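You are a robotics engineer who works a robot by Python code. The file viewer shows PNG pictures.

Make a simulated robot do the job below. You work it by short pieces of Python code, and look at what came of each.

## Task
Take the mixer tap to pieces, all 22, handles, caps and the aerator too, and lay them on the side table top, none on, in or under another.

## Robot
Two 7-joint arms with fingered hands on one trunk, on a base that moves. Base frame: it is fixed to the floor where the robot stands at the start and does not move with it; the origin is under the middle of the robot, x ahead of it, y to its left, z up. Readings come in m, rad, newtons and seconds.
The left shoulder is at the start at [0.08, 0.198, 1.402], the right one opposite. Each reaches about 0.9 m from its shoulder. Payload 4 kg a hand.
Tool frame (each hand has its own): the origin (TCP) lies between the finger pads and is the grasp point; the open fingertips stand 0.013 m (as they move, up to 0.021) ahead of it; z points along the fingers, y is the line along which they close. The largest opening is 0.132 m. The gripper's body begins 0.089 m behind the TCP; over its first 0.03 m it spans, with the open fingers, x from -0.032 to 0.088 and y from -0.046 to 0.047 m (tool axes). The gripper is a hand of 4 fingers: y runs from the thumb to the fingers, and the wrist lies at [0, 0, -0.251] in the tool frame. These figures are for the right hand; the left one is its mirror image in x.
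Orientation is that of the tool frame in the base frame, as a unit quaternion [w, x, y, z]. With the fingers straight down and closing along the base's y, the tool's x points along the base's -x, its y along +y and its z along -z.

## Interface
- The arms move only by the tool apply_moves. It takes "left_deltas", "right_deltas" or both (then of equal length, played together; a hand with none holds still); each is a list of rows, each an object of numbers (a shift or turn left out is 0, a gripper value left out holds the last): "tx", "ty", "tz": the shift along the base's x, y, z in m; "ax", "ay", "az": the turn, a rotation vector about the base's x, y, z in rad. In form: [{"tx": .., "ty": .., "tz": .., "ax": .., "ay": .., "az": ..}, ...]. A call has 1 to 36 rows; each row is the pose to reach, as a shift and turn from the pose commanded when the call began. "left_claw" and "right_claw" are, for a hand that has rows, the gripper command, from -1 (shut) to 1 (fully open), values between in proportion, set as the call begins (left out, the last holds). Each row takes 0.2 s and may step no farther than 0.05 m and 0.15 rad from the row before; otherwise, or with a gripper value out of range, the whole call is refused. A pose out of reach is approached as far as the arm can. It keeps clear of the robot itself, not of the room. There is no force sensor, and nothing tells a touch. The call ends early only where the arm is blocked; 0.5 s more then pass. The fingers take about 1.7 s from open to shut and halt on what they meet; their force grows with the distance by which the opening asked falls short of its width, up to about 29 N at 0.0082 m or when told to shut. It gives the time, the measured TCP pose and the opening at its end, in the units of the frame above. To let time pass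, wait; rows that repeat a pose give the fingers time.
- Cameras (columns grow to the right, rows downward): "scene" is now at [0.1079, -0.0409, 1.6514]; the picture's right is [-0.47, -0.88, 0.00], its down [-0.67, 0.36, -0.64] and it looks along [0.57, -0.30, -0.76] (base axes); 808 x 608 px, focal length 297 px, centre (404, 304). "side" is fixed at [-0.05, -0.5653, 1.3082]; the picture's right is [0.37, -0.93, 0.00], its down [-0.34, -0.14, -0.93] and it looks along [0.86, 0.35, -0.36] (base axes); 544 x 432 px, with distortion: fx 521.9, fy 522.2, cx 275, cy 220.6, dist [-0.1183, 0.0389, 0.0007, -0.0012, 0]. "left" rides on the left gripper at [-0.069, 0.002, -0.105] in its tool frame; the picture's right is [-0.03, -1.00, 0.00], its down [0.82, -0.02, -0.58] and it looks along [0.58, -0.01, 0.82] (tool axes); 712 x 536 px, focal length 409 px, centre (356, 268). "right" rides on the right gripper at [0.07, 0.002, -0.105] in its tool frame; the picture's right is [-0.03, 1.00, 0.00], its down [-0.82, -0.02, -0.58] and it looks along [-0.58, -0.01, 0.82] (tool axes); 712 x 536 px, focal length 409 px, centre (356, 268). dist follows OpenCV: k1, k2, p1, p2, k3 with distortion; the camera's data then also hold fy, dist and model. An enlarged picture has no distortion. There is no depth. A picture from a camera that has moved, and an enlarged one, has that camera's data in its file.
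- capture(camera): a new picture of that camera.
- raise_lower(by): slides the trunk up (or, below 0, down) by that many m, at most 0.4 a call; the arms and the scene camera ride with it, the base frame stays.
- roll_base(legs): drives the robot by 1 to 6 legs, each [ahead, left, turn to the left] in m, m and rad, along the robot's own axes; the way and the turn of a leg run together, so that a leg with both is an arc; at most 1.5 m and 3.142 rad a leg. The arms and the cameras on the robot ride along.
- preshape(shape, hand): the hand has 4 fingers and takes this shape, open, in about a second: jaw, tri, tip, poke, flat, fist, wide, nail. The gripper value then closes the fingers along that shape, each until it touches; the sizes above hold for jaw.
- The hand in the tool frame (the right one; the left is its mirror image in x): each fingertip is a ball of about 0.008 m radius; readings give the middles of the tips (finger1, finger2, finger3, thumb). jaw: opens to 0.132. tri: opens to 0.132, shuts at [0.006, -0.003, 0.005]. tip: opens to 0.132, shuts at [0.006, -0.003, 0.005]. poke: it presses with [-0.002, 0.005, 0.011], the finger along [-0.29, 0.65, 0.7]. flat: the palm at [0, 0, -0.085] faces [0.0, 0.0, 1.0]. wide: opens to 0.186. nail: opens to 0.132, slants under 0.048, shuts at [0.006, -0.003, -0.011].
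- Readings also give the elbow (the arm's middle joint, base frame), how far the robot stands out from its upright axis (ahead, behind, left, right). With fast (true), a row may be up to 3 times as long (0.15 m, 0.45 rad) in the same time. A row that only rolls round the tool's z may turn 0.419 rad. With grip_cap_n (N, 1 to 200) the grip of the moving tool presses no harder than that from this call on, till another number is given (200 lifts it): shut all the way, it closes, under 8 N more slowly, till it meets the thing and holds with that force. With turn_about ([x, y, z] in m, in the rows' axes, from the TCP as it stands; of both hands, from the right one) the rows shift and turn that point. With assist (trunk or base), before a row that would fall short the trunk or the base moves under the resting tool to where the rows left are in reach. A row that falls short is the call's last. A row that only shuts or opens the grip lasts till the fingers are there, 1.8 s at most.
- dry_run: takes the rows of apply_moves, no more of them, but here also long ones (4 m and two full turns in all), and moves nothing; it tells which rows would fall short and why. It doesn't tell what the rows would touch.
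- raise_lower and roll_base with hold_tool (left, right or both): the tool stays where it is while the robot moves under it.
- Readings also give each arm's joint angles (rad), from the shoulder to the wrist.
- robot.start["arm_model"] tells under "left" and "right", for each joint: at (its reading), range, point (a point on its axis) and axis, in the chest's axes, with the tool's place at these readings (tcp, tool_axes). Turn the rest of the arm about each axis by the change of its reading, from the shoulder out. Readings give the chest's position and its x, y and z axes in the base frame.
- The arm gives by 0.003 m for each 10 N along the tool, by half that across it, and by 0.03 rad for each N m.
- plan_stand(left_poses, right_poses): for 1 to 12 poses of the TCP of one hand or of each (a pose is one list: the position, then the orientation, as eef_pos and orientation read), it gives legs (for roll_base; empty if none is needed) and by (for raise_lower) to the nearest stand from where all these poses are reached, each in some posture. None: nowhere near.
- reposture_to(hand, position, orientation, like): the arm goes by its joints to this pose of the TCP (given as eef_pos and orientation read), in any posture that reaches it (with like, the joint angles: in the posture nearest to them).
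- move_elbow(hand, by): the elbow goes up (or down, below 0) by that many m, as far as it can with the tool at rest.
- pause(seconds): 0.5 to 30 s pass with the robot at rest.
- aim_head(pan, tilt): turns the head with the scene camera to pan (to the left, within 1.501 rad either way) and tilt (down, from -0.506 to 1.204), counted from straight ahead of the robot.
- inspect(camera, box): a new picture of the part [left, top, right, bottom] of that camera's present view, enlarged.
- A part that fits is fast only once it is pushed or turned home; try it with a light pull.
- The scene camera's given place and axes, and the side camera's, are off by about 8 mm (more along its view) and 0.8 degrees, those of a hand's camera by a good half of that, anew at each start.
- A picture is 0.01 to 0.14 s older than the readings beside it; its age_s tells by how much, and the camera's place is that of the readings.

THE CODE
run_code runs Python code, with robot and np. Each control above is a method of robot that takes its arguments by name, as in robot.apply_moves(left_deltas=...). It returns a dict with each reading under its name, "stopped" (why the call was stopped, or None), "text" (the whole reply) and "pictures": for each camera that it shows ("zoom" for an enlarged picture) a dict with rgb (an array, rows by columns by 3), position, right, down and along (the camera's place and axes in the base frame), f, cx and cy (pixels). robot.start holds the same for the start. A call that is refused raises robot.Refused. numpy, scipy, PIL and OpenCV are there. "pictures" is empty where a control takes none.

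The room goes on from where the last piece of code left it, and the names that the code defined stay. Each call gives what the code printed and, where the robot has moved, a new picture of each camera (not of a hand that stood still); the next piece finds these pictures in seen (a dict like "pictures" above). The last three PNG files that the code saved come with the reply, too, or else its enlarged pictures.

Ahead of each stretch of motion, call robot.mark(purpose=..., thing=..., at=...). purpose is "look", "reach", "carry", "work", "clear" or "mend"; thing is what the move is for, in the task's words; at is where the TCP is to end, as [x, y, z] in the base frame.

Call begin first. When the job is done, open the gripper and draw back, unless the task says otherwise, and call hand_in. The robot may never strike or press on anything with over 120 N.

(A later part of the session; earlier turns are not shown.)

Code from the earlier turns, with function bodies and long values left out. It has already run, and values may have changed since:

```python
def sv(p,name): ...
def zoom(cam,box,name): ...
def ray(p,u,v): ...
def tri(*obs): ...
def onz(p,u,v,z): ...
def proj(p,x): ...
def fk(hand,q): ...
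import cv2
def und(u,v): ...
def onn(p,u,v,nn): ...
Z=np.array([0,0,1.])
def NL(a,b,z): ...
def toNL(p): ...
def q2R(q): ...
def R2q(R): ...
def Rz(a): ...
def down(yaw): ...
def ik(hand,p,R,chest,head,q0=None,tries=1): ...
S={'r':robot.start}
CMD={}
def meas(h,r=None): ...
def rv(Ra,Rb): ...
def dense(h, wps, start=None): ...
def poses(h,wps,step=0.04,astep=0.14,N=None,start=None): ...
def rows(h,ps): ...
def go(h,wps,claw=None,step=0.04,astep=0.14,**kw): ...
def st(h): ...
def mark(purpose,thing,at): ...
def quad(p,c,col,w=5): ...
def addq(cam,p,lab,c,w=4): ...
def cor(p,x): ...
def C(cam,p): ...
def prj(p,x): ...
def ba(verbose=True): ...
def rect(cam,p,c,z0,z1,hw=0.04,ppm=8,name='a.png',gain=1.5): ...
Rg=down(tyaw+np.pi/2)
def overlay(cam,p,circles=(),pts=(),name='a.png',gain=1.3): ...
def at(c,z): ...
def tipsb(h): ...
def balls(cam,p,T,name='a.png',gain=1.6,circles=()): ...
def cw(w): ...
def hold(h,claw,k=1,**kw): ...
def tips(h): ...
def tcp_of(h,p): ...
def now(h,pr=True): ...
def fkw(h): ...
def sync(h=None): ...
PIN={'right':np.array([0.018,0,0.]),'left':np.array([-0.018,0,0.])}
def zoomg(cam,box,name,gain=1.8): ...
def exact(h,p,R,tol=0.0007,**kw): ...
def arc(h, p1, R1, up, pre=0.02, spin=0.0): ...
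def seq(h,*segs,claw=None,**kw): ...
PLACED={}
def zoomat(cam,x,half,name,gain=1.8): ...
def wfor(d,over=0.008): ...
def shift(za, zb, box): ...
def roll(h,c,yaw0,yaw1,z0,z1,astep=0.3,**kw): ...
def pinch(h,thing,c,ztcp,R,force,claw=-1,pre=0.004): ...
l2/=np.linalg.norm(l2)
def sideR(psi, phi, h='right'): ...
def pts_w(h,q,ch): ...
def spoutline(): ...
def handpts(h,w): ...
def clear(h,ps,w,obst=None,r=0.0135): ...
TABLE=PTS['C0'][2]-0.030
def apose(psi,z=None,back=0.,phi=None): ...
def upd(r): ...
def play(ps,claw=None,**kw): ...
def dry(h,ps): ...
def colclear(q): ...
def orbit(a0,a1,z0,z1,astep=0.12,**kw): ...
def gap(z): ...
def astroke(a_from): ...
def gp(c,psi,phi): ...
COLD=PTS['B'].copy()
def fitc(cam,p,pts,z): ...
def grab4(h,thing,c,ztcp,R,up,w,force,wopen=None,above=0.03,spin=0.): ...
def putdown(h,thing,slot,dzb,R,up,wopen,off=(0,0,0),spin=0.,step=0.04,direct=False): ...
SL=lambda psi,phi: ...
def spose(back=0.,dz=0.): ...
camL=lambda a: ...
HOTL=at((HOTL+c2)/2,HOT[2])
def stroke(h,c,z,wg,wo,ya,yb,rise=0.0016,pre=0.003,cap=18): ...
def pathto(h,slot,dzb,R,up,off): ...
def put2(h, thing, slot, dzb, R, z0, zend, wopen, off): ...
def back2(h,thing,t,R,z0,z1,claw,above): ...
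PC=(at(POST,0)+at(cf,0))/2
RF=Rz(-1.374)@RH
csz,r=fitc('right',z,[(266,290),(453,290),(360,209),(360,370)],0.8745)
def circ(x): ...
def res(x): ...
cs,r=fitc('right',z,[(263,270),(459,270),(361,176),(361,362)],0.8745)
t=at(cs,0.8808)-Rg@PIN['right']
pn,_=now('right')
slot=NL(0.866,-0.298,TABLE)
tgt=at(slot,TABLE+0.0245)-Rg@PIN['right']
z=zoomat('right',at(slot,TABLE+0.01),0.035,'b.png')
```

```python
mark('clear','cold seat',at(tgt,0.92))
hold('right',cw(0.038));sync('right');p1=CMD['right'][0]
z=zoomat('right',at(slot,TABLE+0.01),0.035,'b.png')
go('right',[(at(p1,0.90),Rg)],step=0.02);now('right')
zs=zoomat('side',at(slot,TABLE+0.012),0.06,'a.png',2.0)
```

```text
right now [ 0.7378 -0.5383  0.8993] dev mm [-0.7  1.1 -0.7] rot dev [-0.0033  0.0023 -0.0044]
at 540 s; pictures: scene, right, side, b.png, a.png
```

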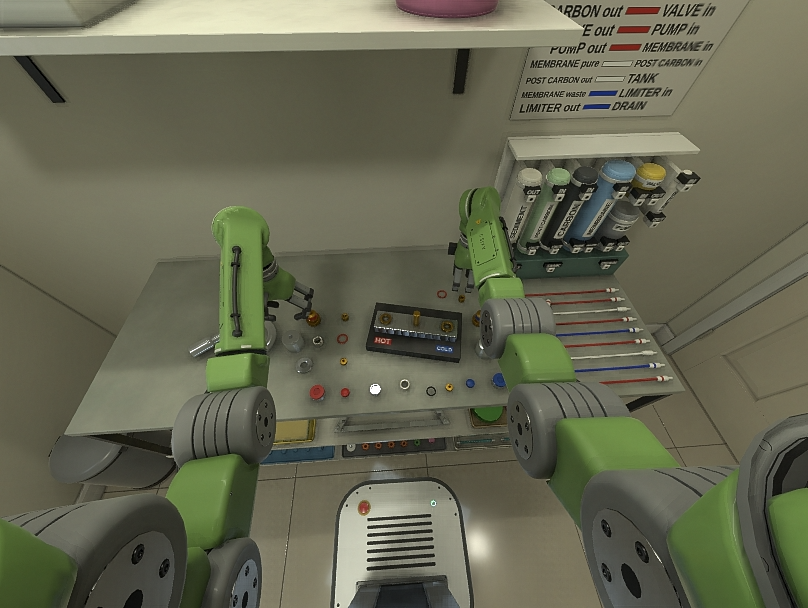

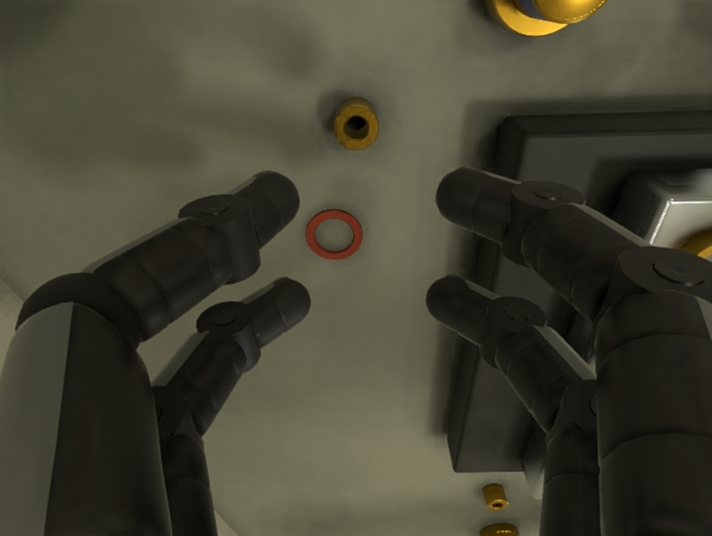

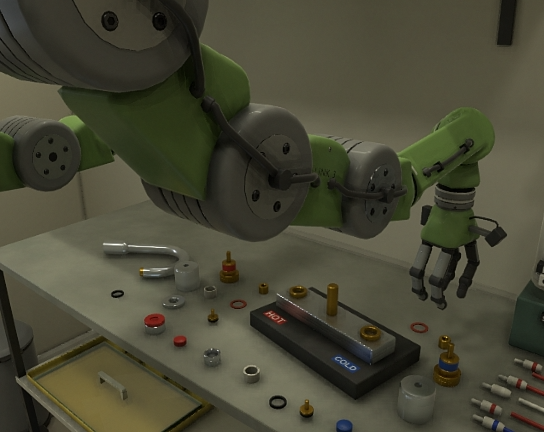

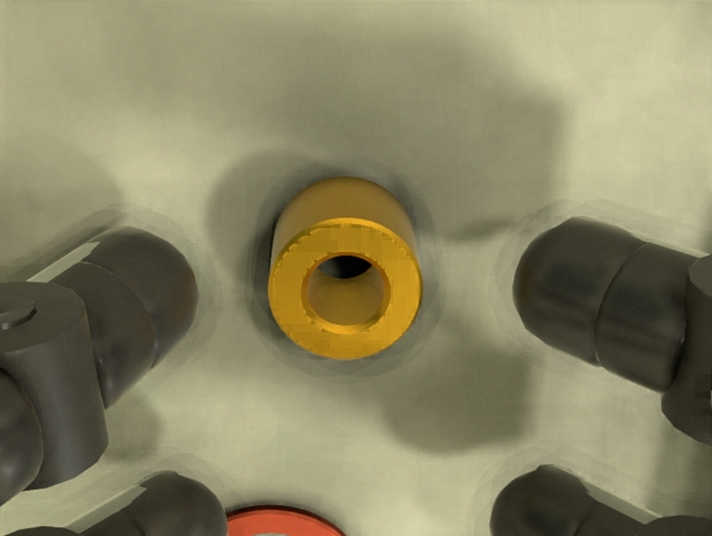

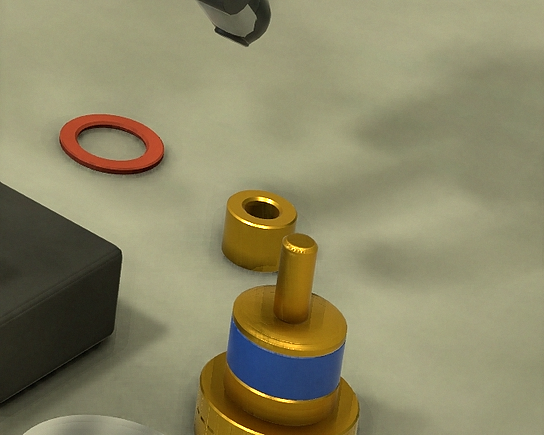

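```python
zoomg('side',[240,270,430,400],'a.png',1.9)
zoomg('side',[335,315,425,395],'b.png',2.2)
zoomg('scene',[358,290,472,372],'c.png',1.5)
```

```text
at 540 s; pictures: a.png, b.png, c.png
```

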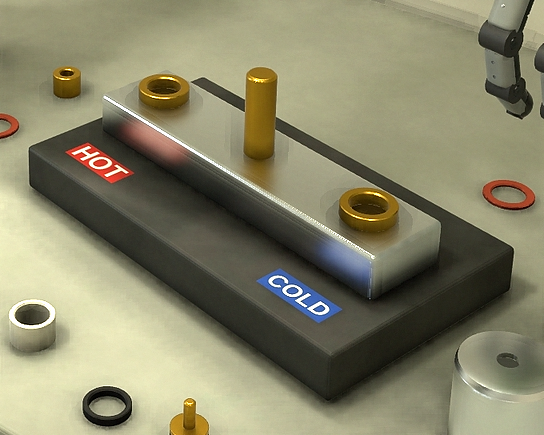

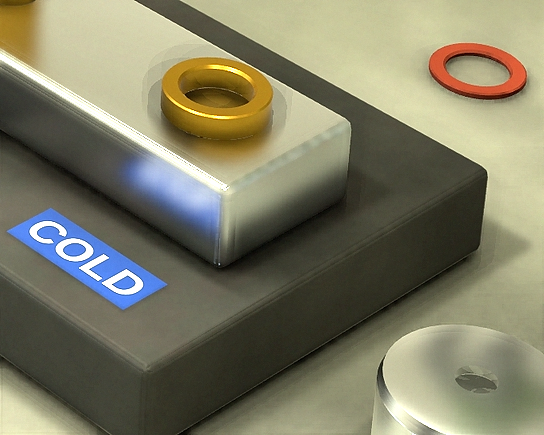

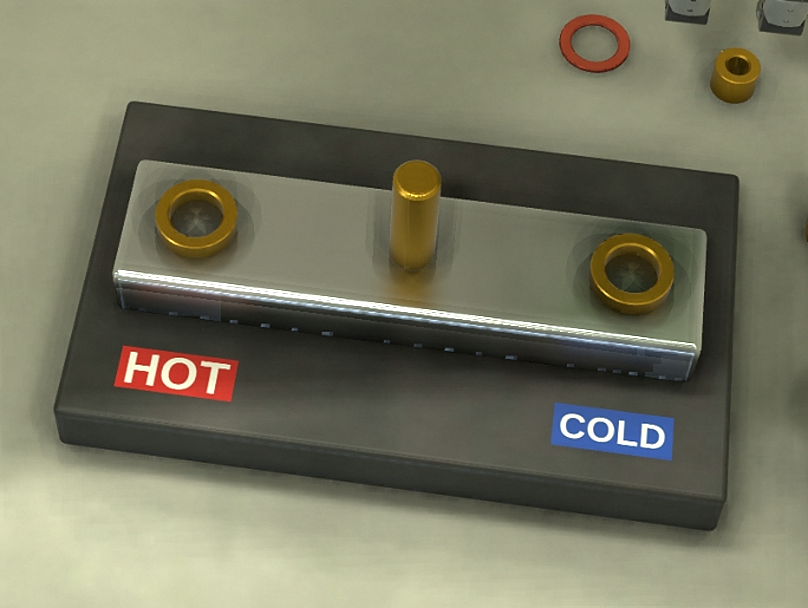

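```python
a=robot.start['pictures']['side']['rgb'];b=robot.capture(camera='side')['pictures']['side']['rgb']
from PIL import Image
def crop(im,box,k=5): return cv2.resize(im[box[1]:box[3],box[0]:box[2]],None,fx=k,fy=k,interpolation=cv2.INTER_CUBIC)
box=[240,280,430,400]
A=crop(a,box,4);B=crop(b,box,4)
g=lambda x:np.clip(x.astype(float)*1.9,0,255).astype(np.uint8)
Image.fromarray(np.vstack([g(A),g(B)])).save('a.png')
def shift(box):
    x=cv2.cvtColor(a[box[1]:box[3],box[0]:box[2]],cv2.COLOR_RGB2GRAY).astype(np.float32);y=cv2.cvtColor(b[box[1]:box[3],box[0]:box[2]],cv2.COLOR_RGB2GRAY).astype(np.float32)
    W=np.eye(2,3,dtype=np.float32)
    try:
        cc,W=cv2.findTransformECC(x,y,W,cv2.MOTION_TRANSLATION,(3,200,1e-6),None,1);return round(cc,3),W[:,2].round(2)
    except Exception as e:return 'fail'
for nme,bx in dict(coldlabel=[328,352,362,378],hotlabel=[260,306,290,328],bodycorner=[360,346,398,370],plinthcorner=[340,378,375,400],tubes=[480,380,540,425]).items(): print(nme,shift(bx))
zoomat('scene',NL(0.59,-0.025,TABLE+0.012),0.04,'b.png',0.8)
zoomat('left',NL(0.70,0.285,TABLE+0.012),0.025,'c.png',2.0)
```

```text
coldlabel (0.993, array([-0.09, -0.08], dtype=float32))
hotlabel (0.869, array([-0.  , -0.12], dtype=float32))
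bodycorner (0.97, array([ 0.01, -0.15], dtype=float32))
plinthcorner (0.972, array([0.14, 0.07], dtype=float32))
tubes (0.982, array([0.01, 0.02], dtype=float32))
at 540 s; pictures: a.png, b.png, c.png
```

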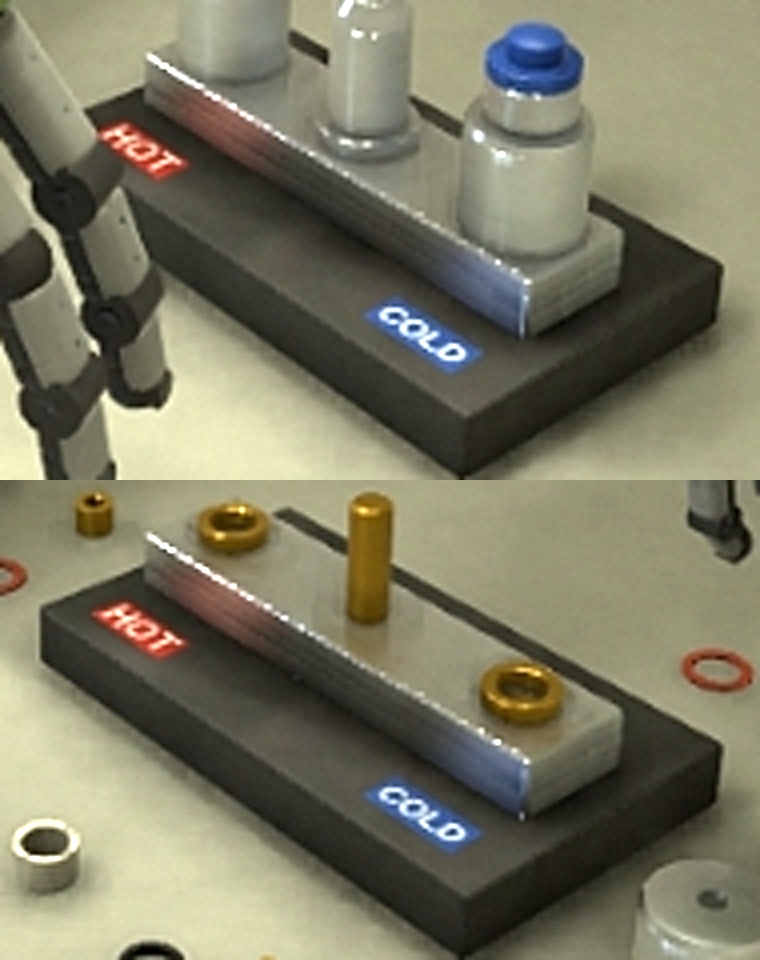

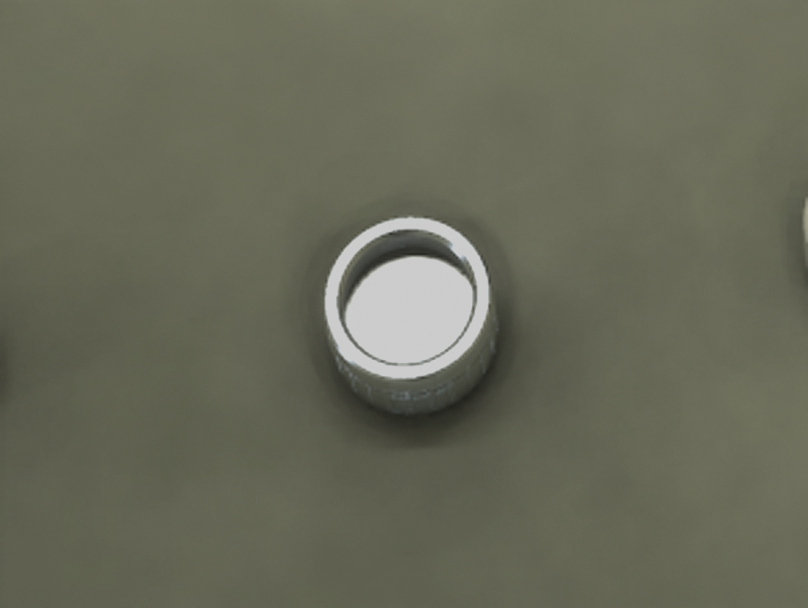

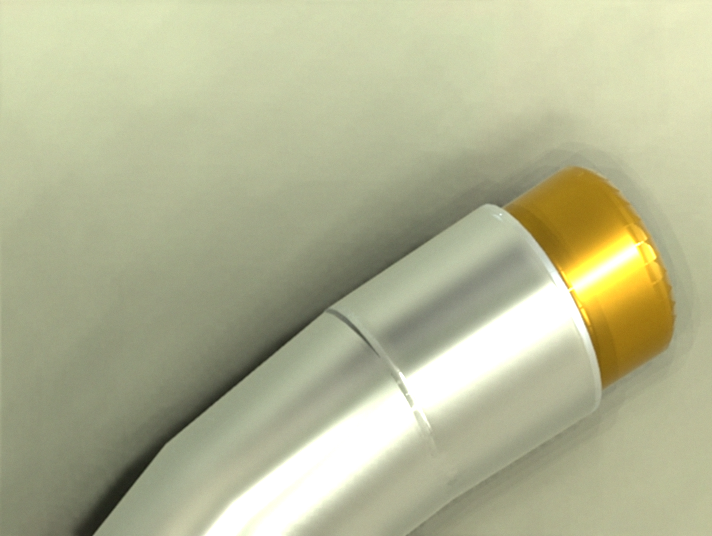

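```python
sync('right')
BC=(at(HOTL,0)+at(COLD,0))/2;print(BC,PC)
t=at(PC,0.853)
ref=zoomg('side',[335,315,425,395],'c.png',2.2)
mark('reach','tap body',t)
w=arc('right',t+Z*0.03,Rg,0.945)
ps=poses('right',w,0.035);print(dry('right',ps+[(t,Rg)]))
seq('right',(w,0.035),([(t+Z*0.004,Rg),(t,Rg)],0.013),claw=cw(0.078));now('right');tips('right')
```

```text
[ 0.67137131 -0.36987645  0.        ] [ 0.67259244 -0.36967275  0.        ]
every row is in reach
right now [ 0.673  -0.3705  0.8546] dev mm [ 0.5 -0.8  1.6] rot dev [0.0016 0.0001 0.0066]
 tips [[0.018, 0.0461, 0.0057], [-0.0187, 0.0465, 0.0053], [-0.0183, -0.0468, 0.0054], [0.0187, -0.0466, 0.0044]]
at 543 s; pictures: scene, right, side, c.png
```

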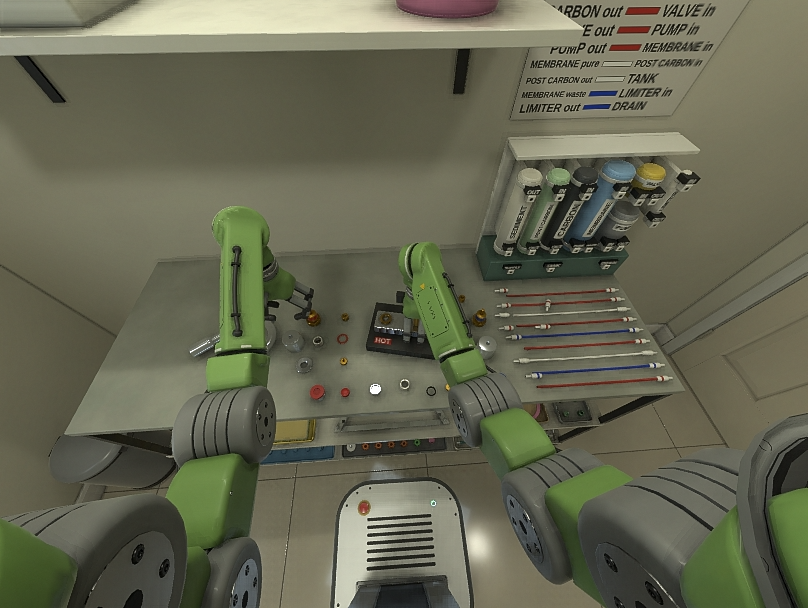

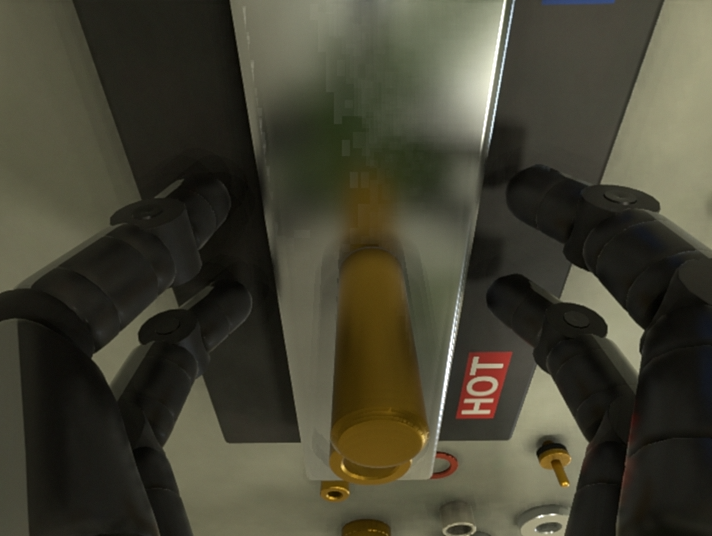

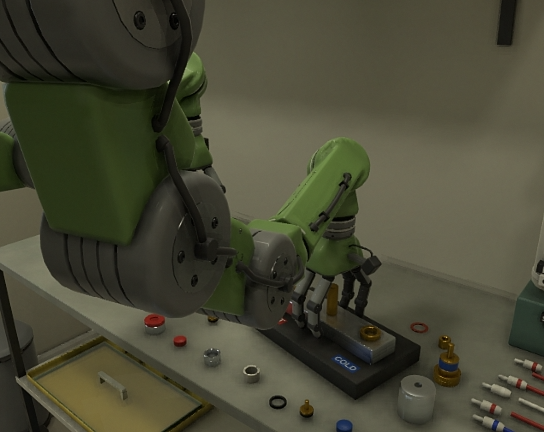

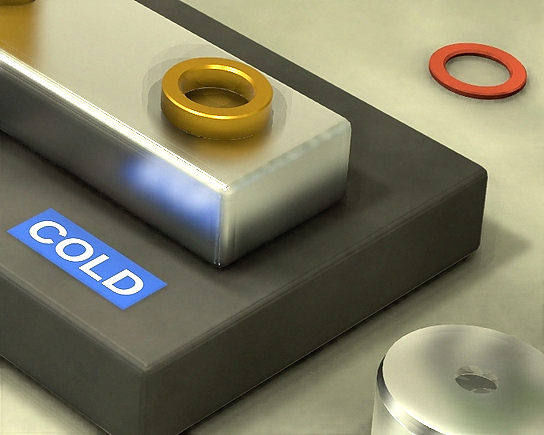

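```python
sync('right');p1=CMD['right'][0]
hold('right',-1,k=2,grip_cap_n=28);now('right');tips('right')
mark('work','tap body',p1+Z*0.011)
play({'right':[(p1+Z*d,Rg) for d in (0.003,0.006,0.009,0.011)]});now('right');tips('right')
cur=zoomg('side',[335,315,425,395],'a.png',2.2)
def shift2(A,B,box):
    x=cv2.cvtColor(A[box[1]:box[3],box[0]:box[2]],cv2.COLOR_RGB2GRAY).astype(np.float32);y=cv2.cvtColor(B[box[1]:box[3],box[0]:box[2]],cv2.COLOR_RGB2GRAY).astype(np.float32)
    cc,W=cv2.findTransformECC(x,y,np.eye(2,3,dtype=np.float32),cv2.MOTION_TRANSLATION,(3,200,1e-6),None,5);return round(cc,3),W[:,2].round(2)
for nme,bx in dict(boss=[150,45,285,150],label=[0,200,175,315],washer=[420,35,535,105]).items():print(nme,shift2(ref['rgb'],cur['rgb'],bx))
```

```text
right now [ 0.672  -0.3696  0.8525] dev mm [-1.   0.9 -2.1] rot dev [-0.0015  0.0012 -0.0014]
 tips [[0.0176, 0.0327, 0.0052], [-0.0186, 0.0322, 0.0044], [-0.019, -0.0321, 0.0049], [0.0198, -0.0316, 0.0052]]
right now [ 0.6724 -0.3698  0.8536] dev mm [ -0.7   0.7 -12. ] rot dev [ 0.0023  0.0058 -0.0005]
 tips [[0.0176, 0.0327, 0.0052], [-0.0186, 0.0322, 0.0044], [-0.019, -0.0321, 0.0049], [0.0182, -0.032, 0.0048]]
boss (0.737, array([-1.04, -0.22], dtype=float32))
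label (0.991, array([-0.04,  0.05], dtype=float32))
washer (0.983, array([-0.13, -0.02], dtype=float32))
at 545 s; pictures: scene, right, side, a.png
```

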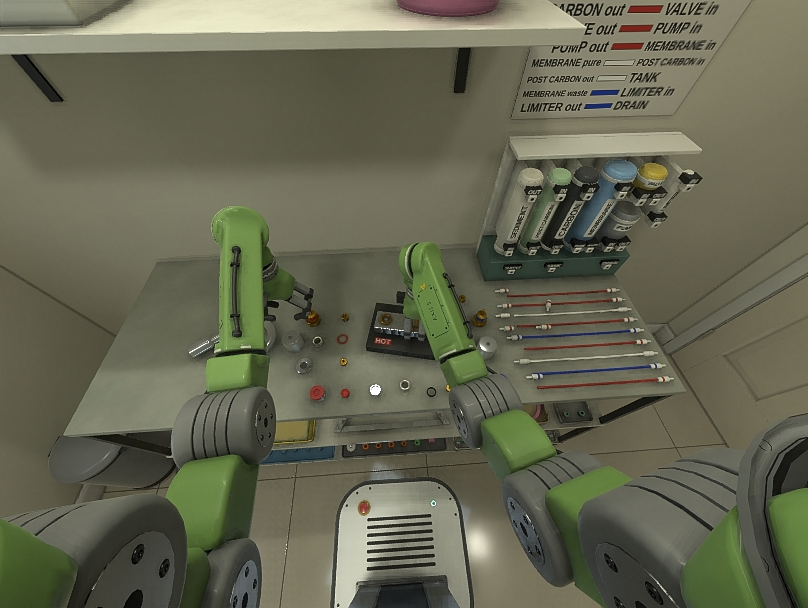

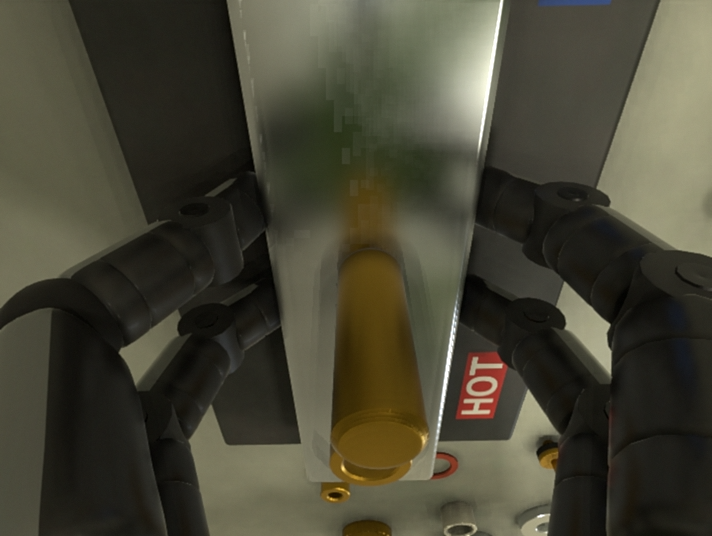

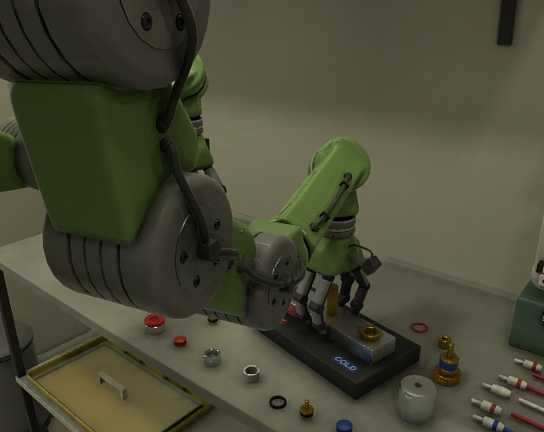

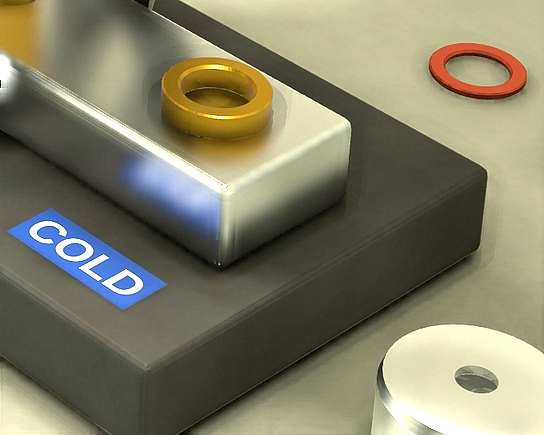

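```python
mark('clear','tap body',at(p1,0.95))
play({'right':[(p1+Z*0.004,Rg),(p1-Z*0.001,Rg)]})
hold('right',cw(0.08),grip_cap_n=200);sync('right');now('right')
zoomat('right',at(PC,0.860)-l2*0.006,0.016,'b.png',2.2)
zoomat('side',at(PC,0.864),0.018,'a.png',2.2)
```

```text
right now [ 0.6727 -0.3687  0.852 ] dev mm [0. 0. 0.] rot dev [0. 0. 0.]
at 547 s; pictures: scene, right, side, b.png, a.png
```

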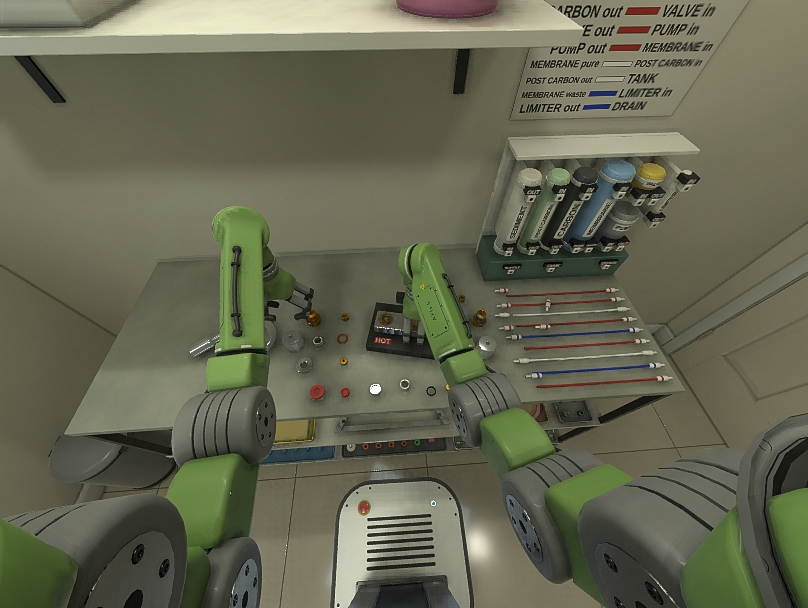

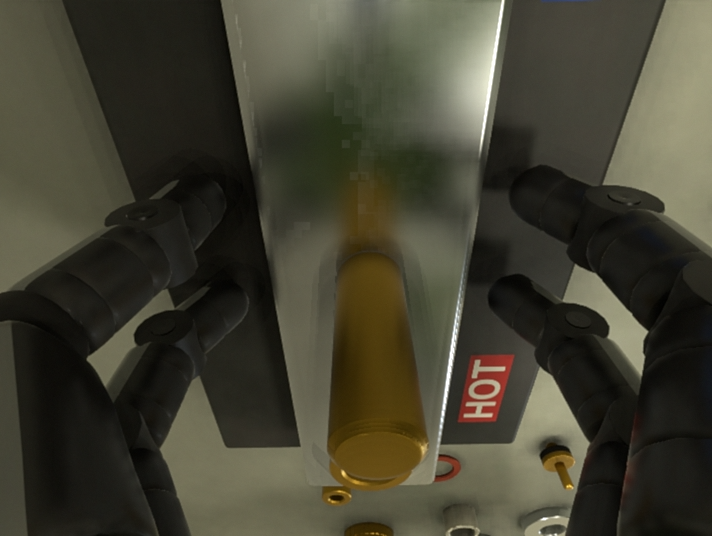

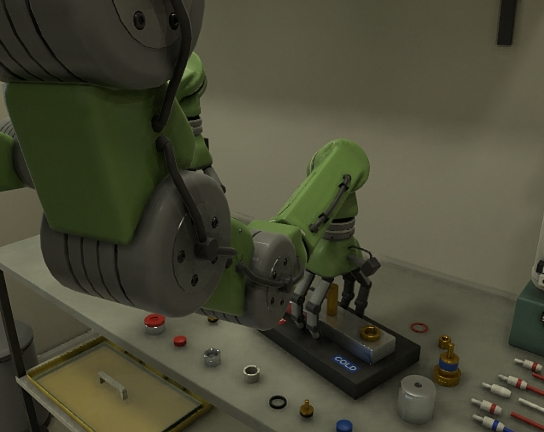

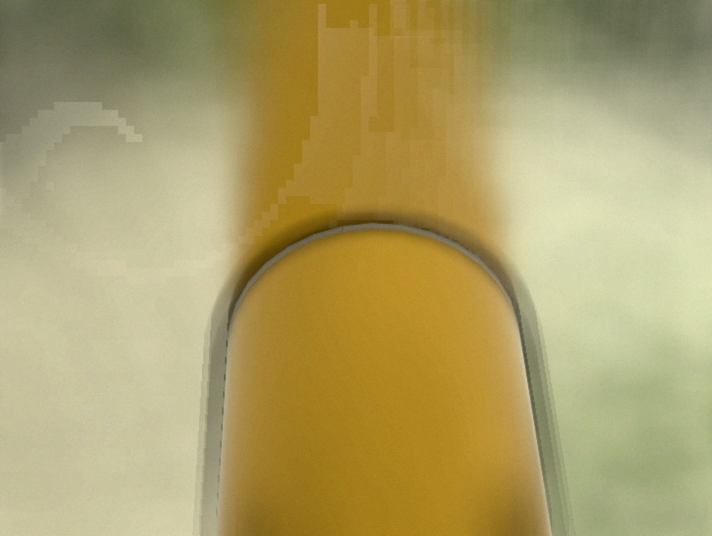

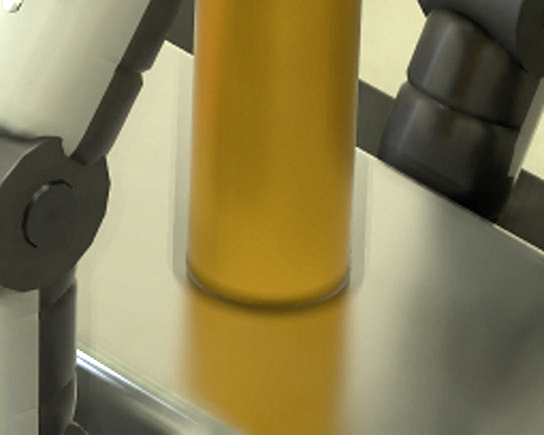

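```python
sync('right');sync('left');p1=CMD['right'][0];pl_=CMD['left'][0]
pk=NL(0.69,-0.29,1.02)
mark('clear','mixer tap pieces',pk)
go('right',[(at(p1,0.915),Rg)],step=0.022)
pr=poses('right',[(at(p1,0.95),Rg),(at(p1,0.985)+(at(pk,0)-at(p1,0))*0.25,Rg),(pk,Rg)],0.03)
pkl=NL(0.735,0.24,1.02)
pls=poses('left',[(pkl,RF)],N=len(pr))
r=robot.dry_run(right_deltas=rows('right',pr),left_deltas=rows('left',pls));print(r['text'].split('\n')[0])
assert 'every row' in r['text']
play({'right':pr,'left':pls},{'right':1,'left':1});now('right');now('left')
print(S['r']['left_gripper_width'],S['r']['right_gripper_width'])
zoomg('scene',[180,275,520,415],'a.png',1.3)
zoomg('side',[90,230,480,432],'b.png',1.7)
```

```text
every row is in reach
right now [ 0.5636 -0.4927  1.0196] dev mm [-1.1 -1.5 -0.4] rot dev [ 0.0027 -0.0046  0.0041]
left now [ 7.7210e-01 -7.0000e-04  1.0198e+00] dev mm [-1.1  1.1 -0.2] rot dev [-0.0021  0.0009  0.0005]
0.1319 0.131
at 550 s; pictures: scene, right, left, side, a.png, b.png
```

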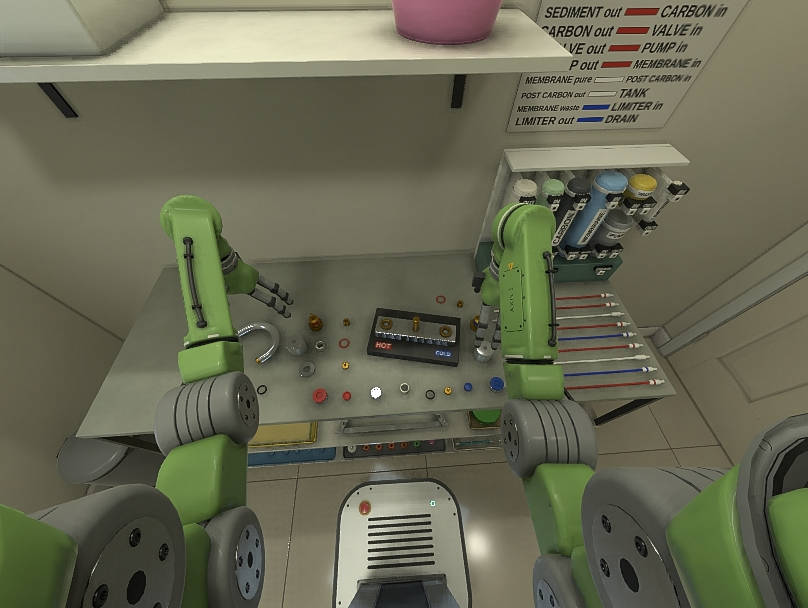

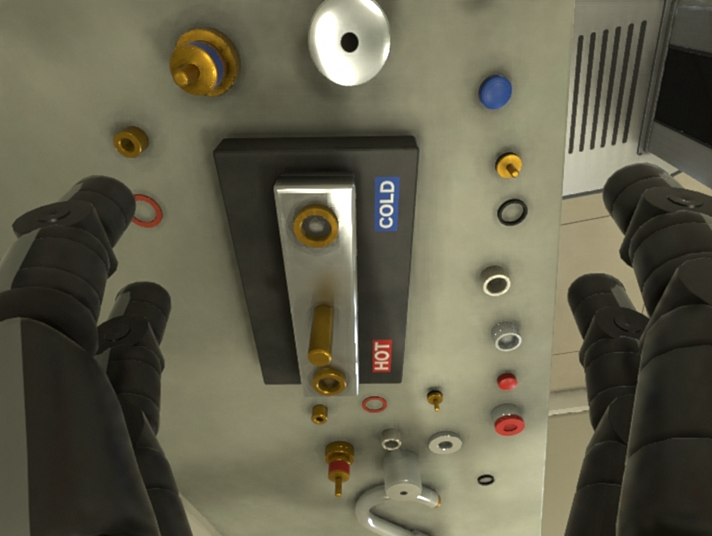

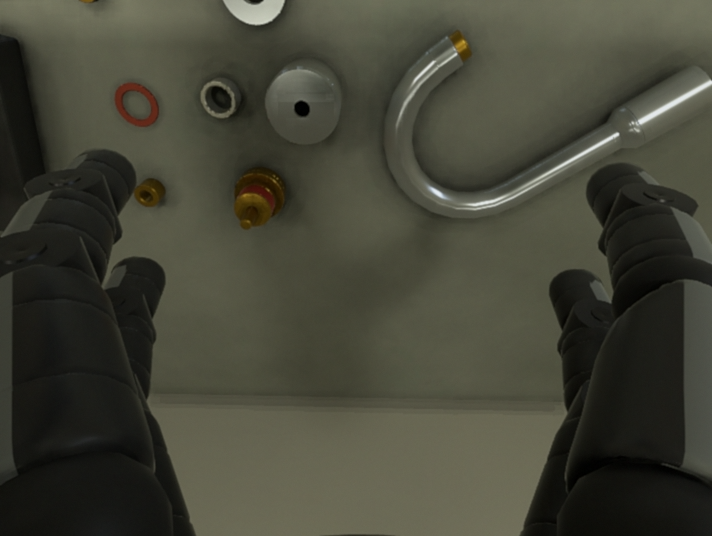

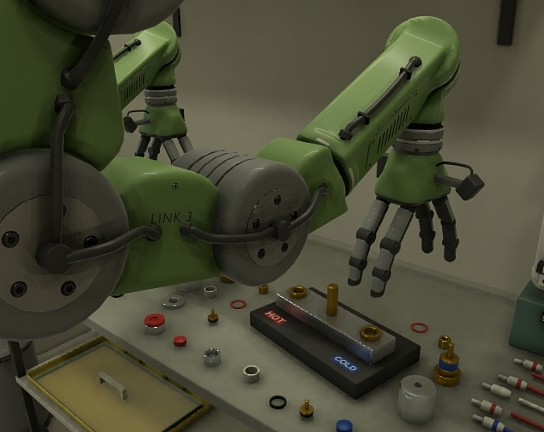

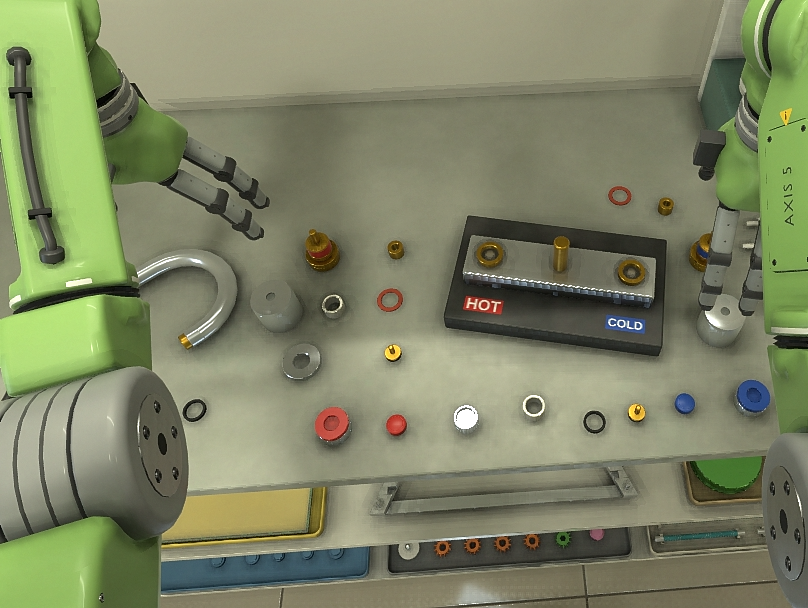

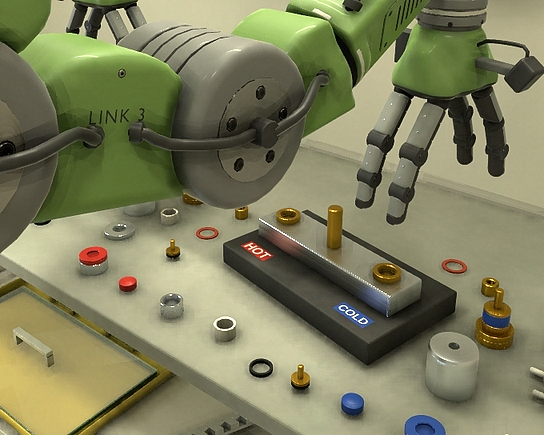

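Request:
hand_in()

```text
Handed in.
```

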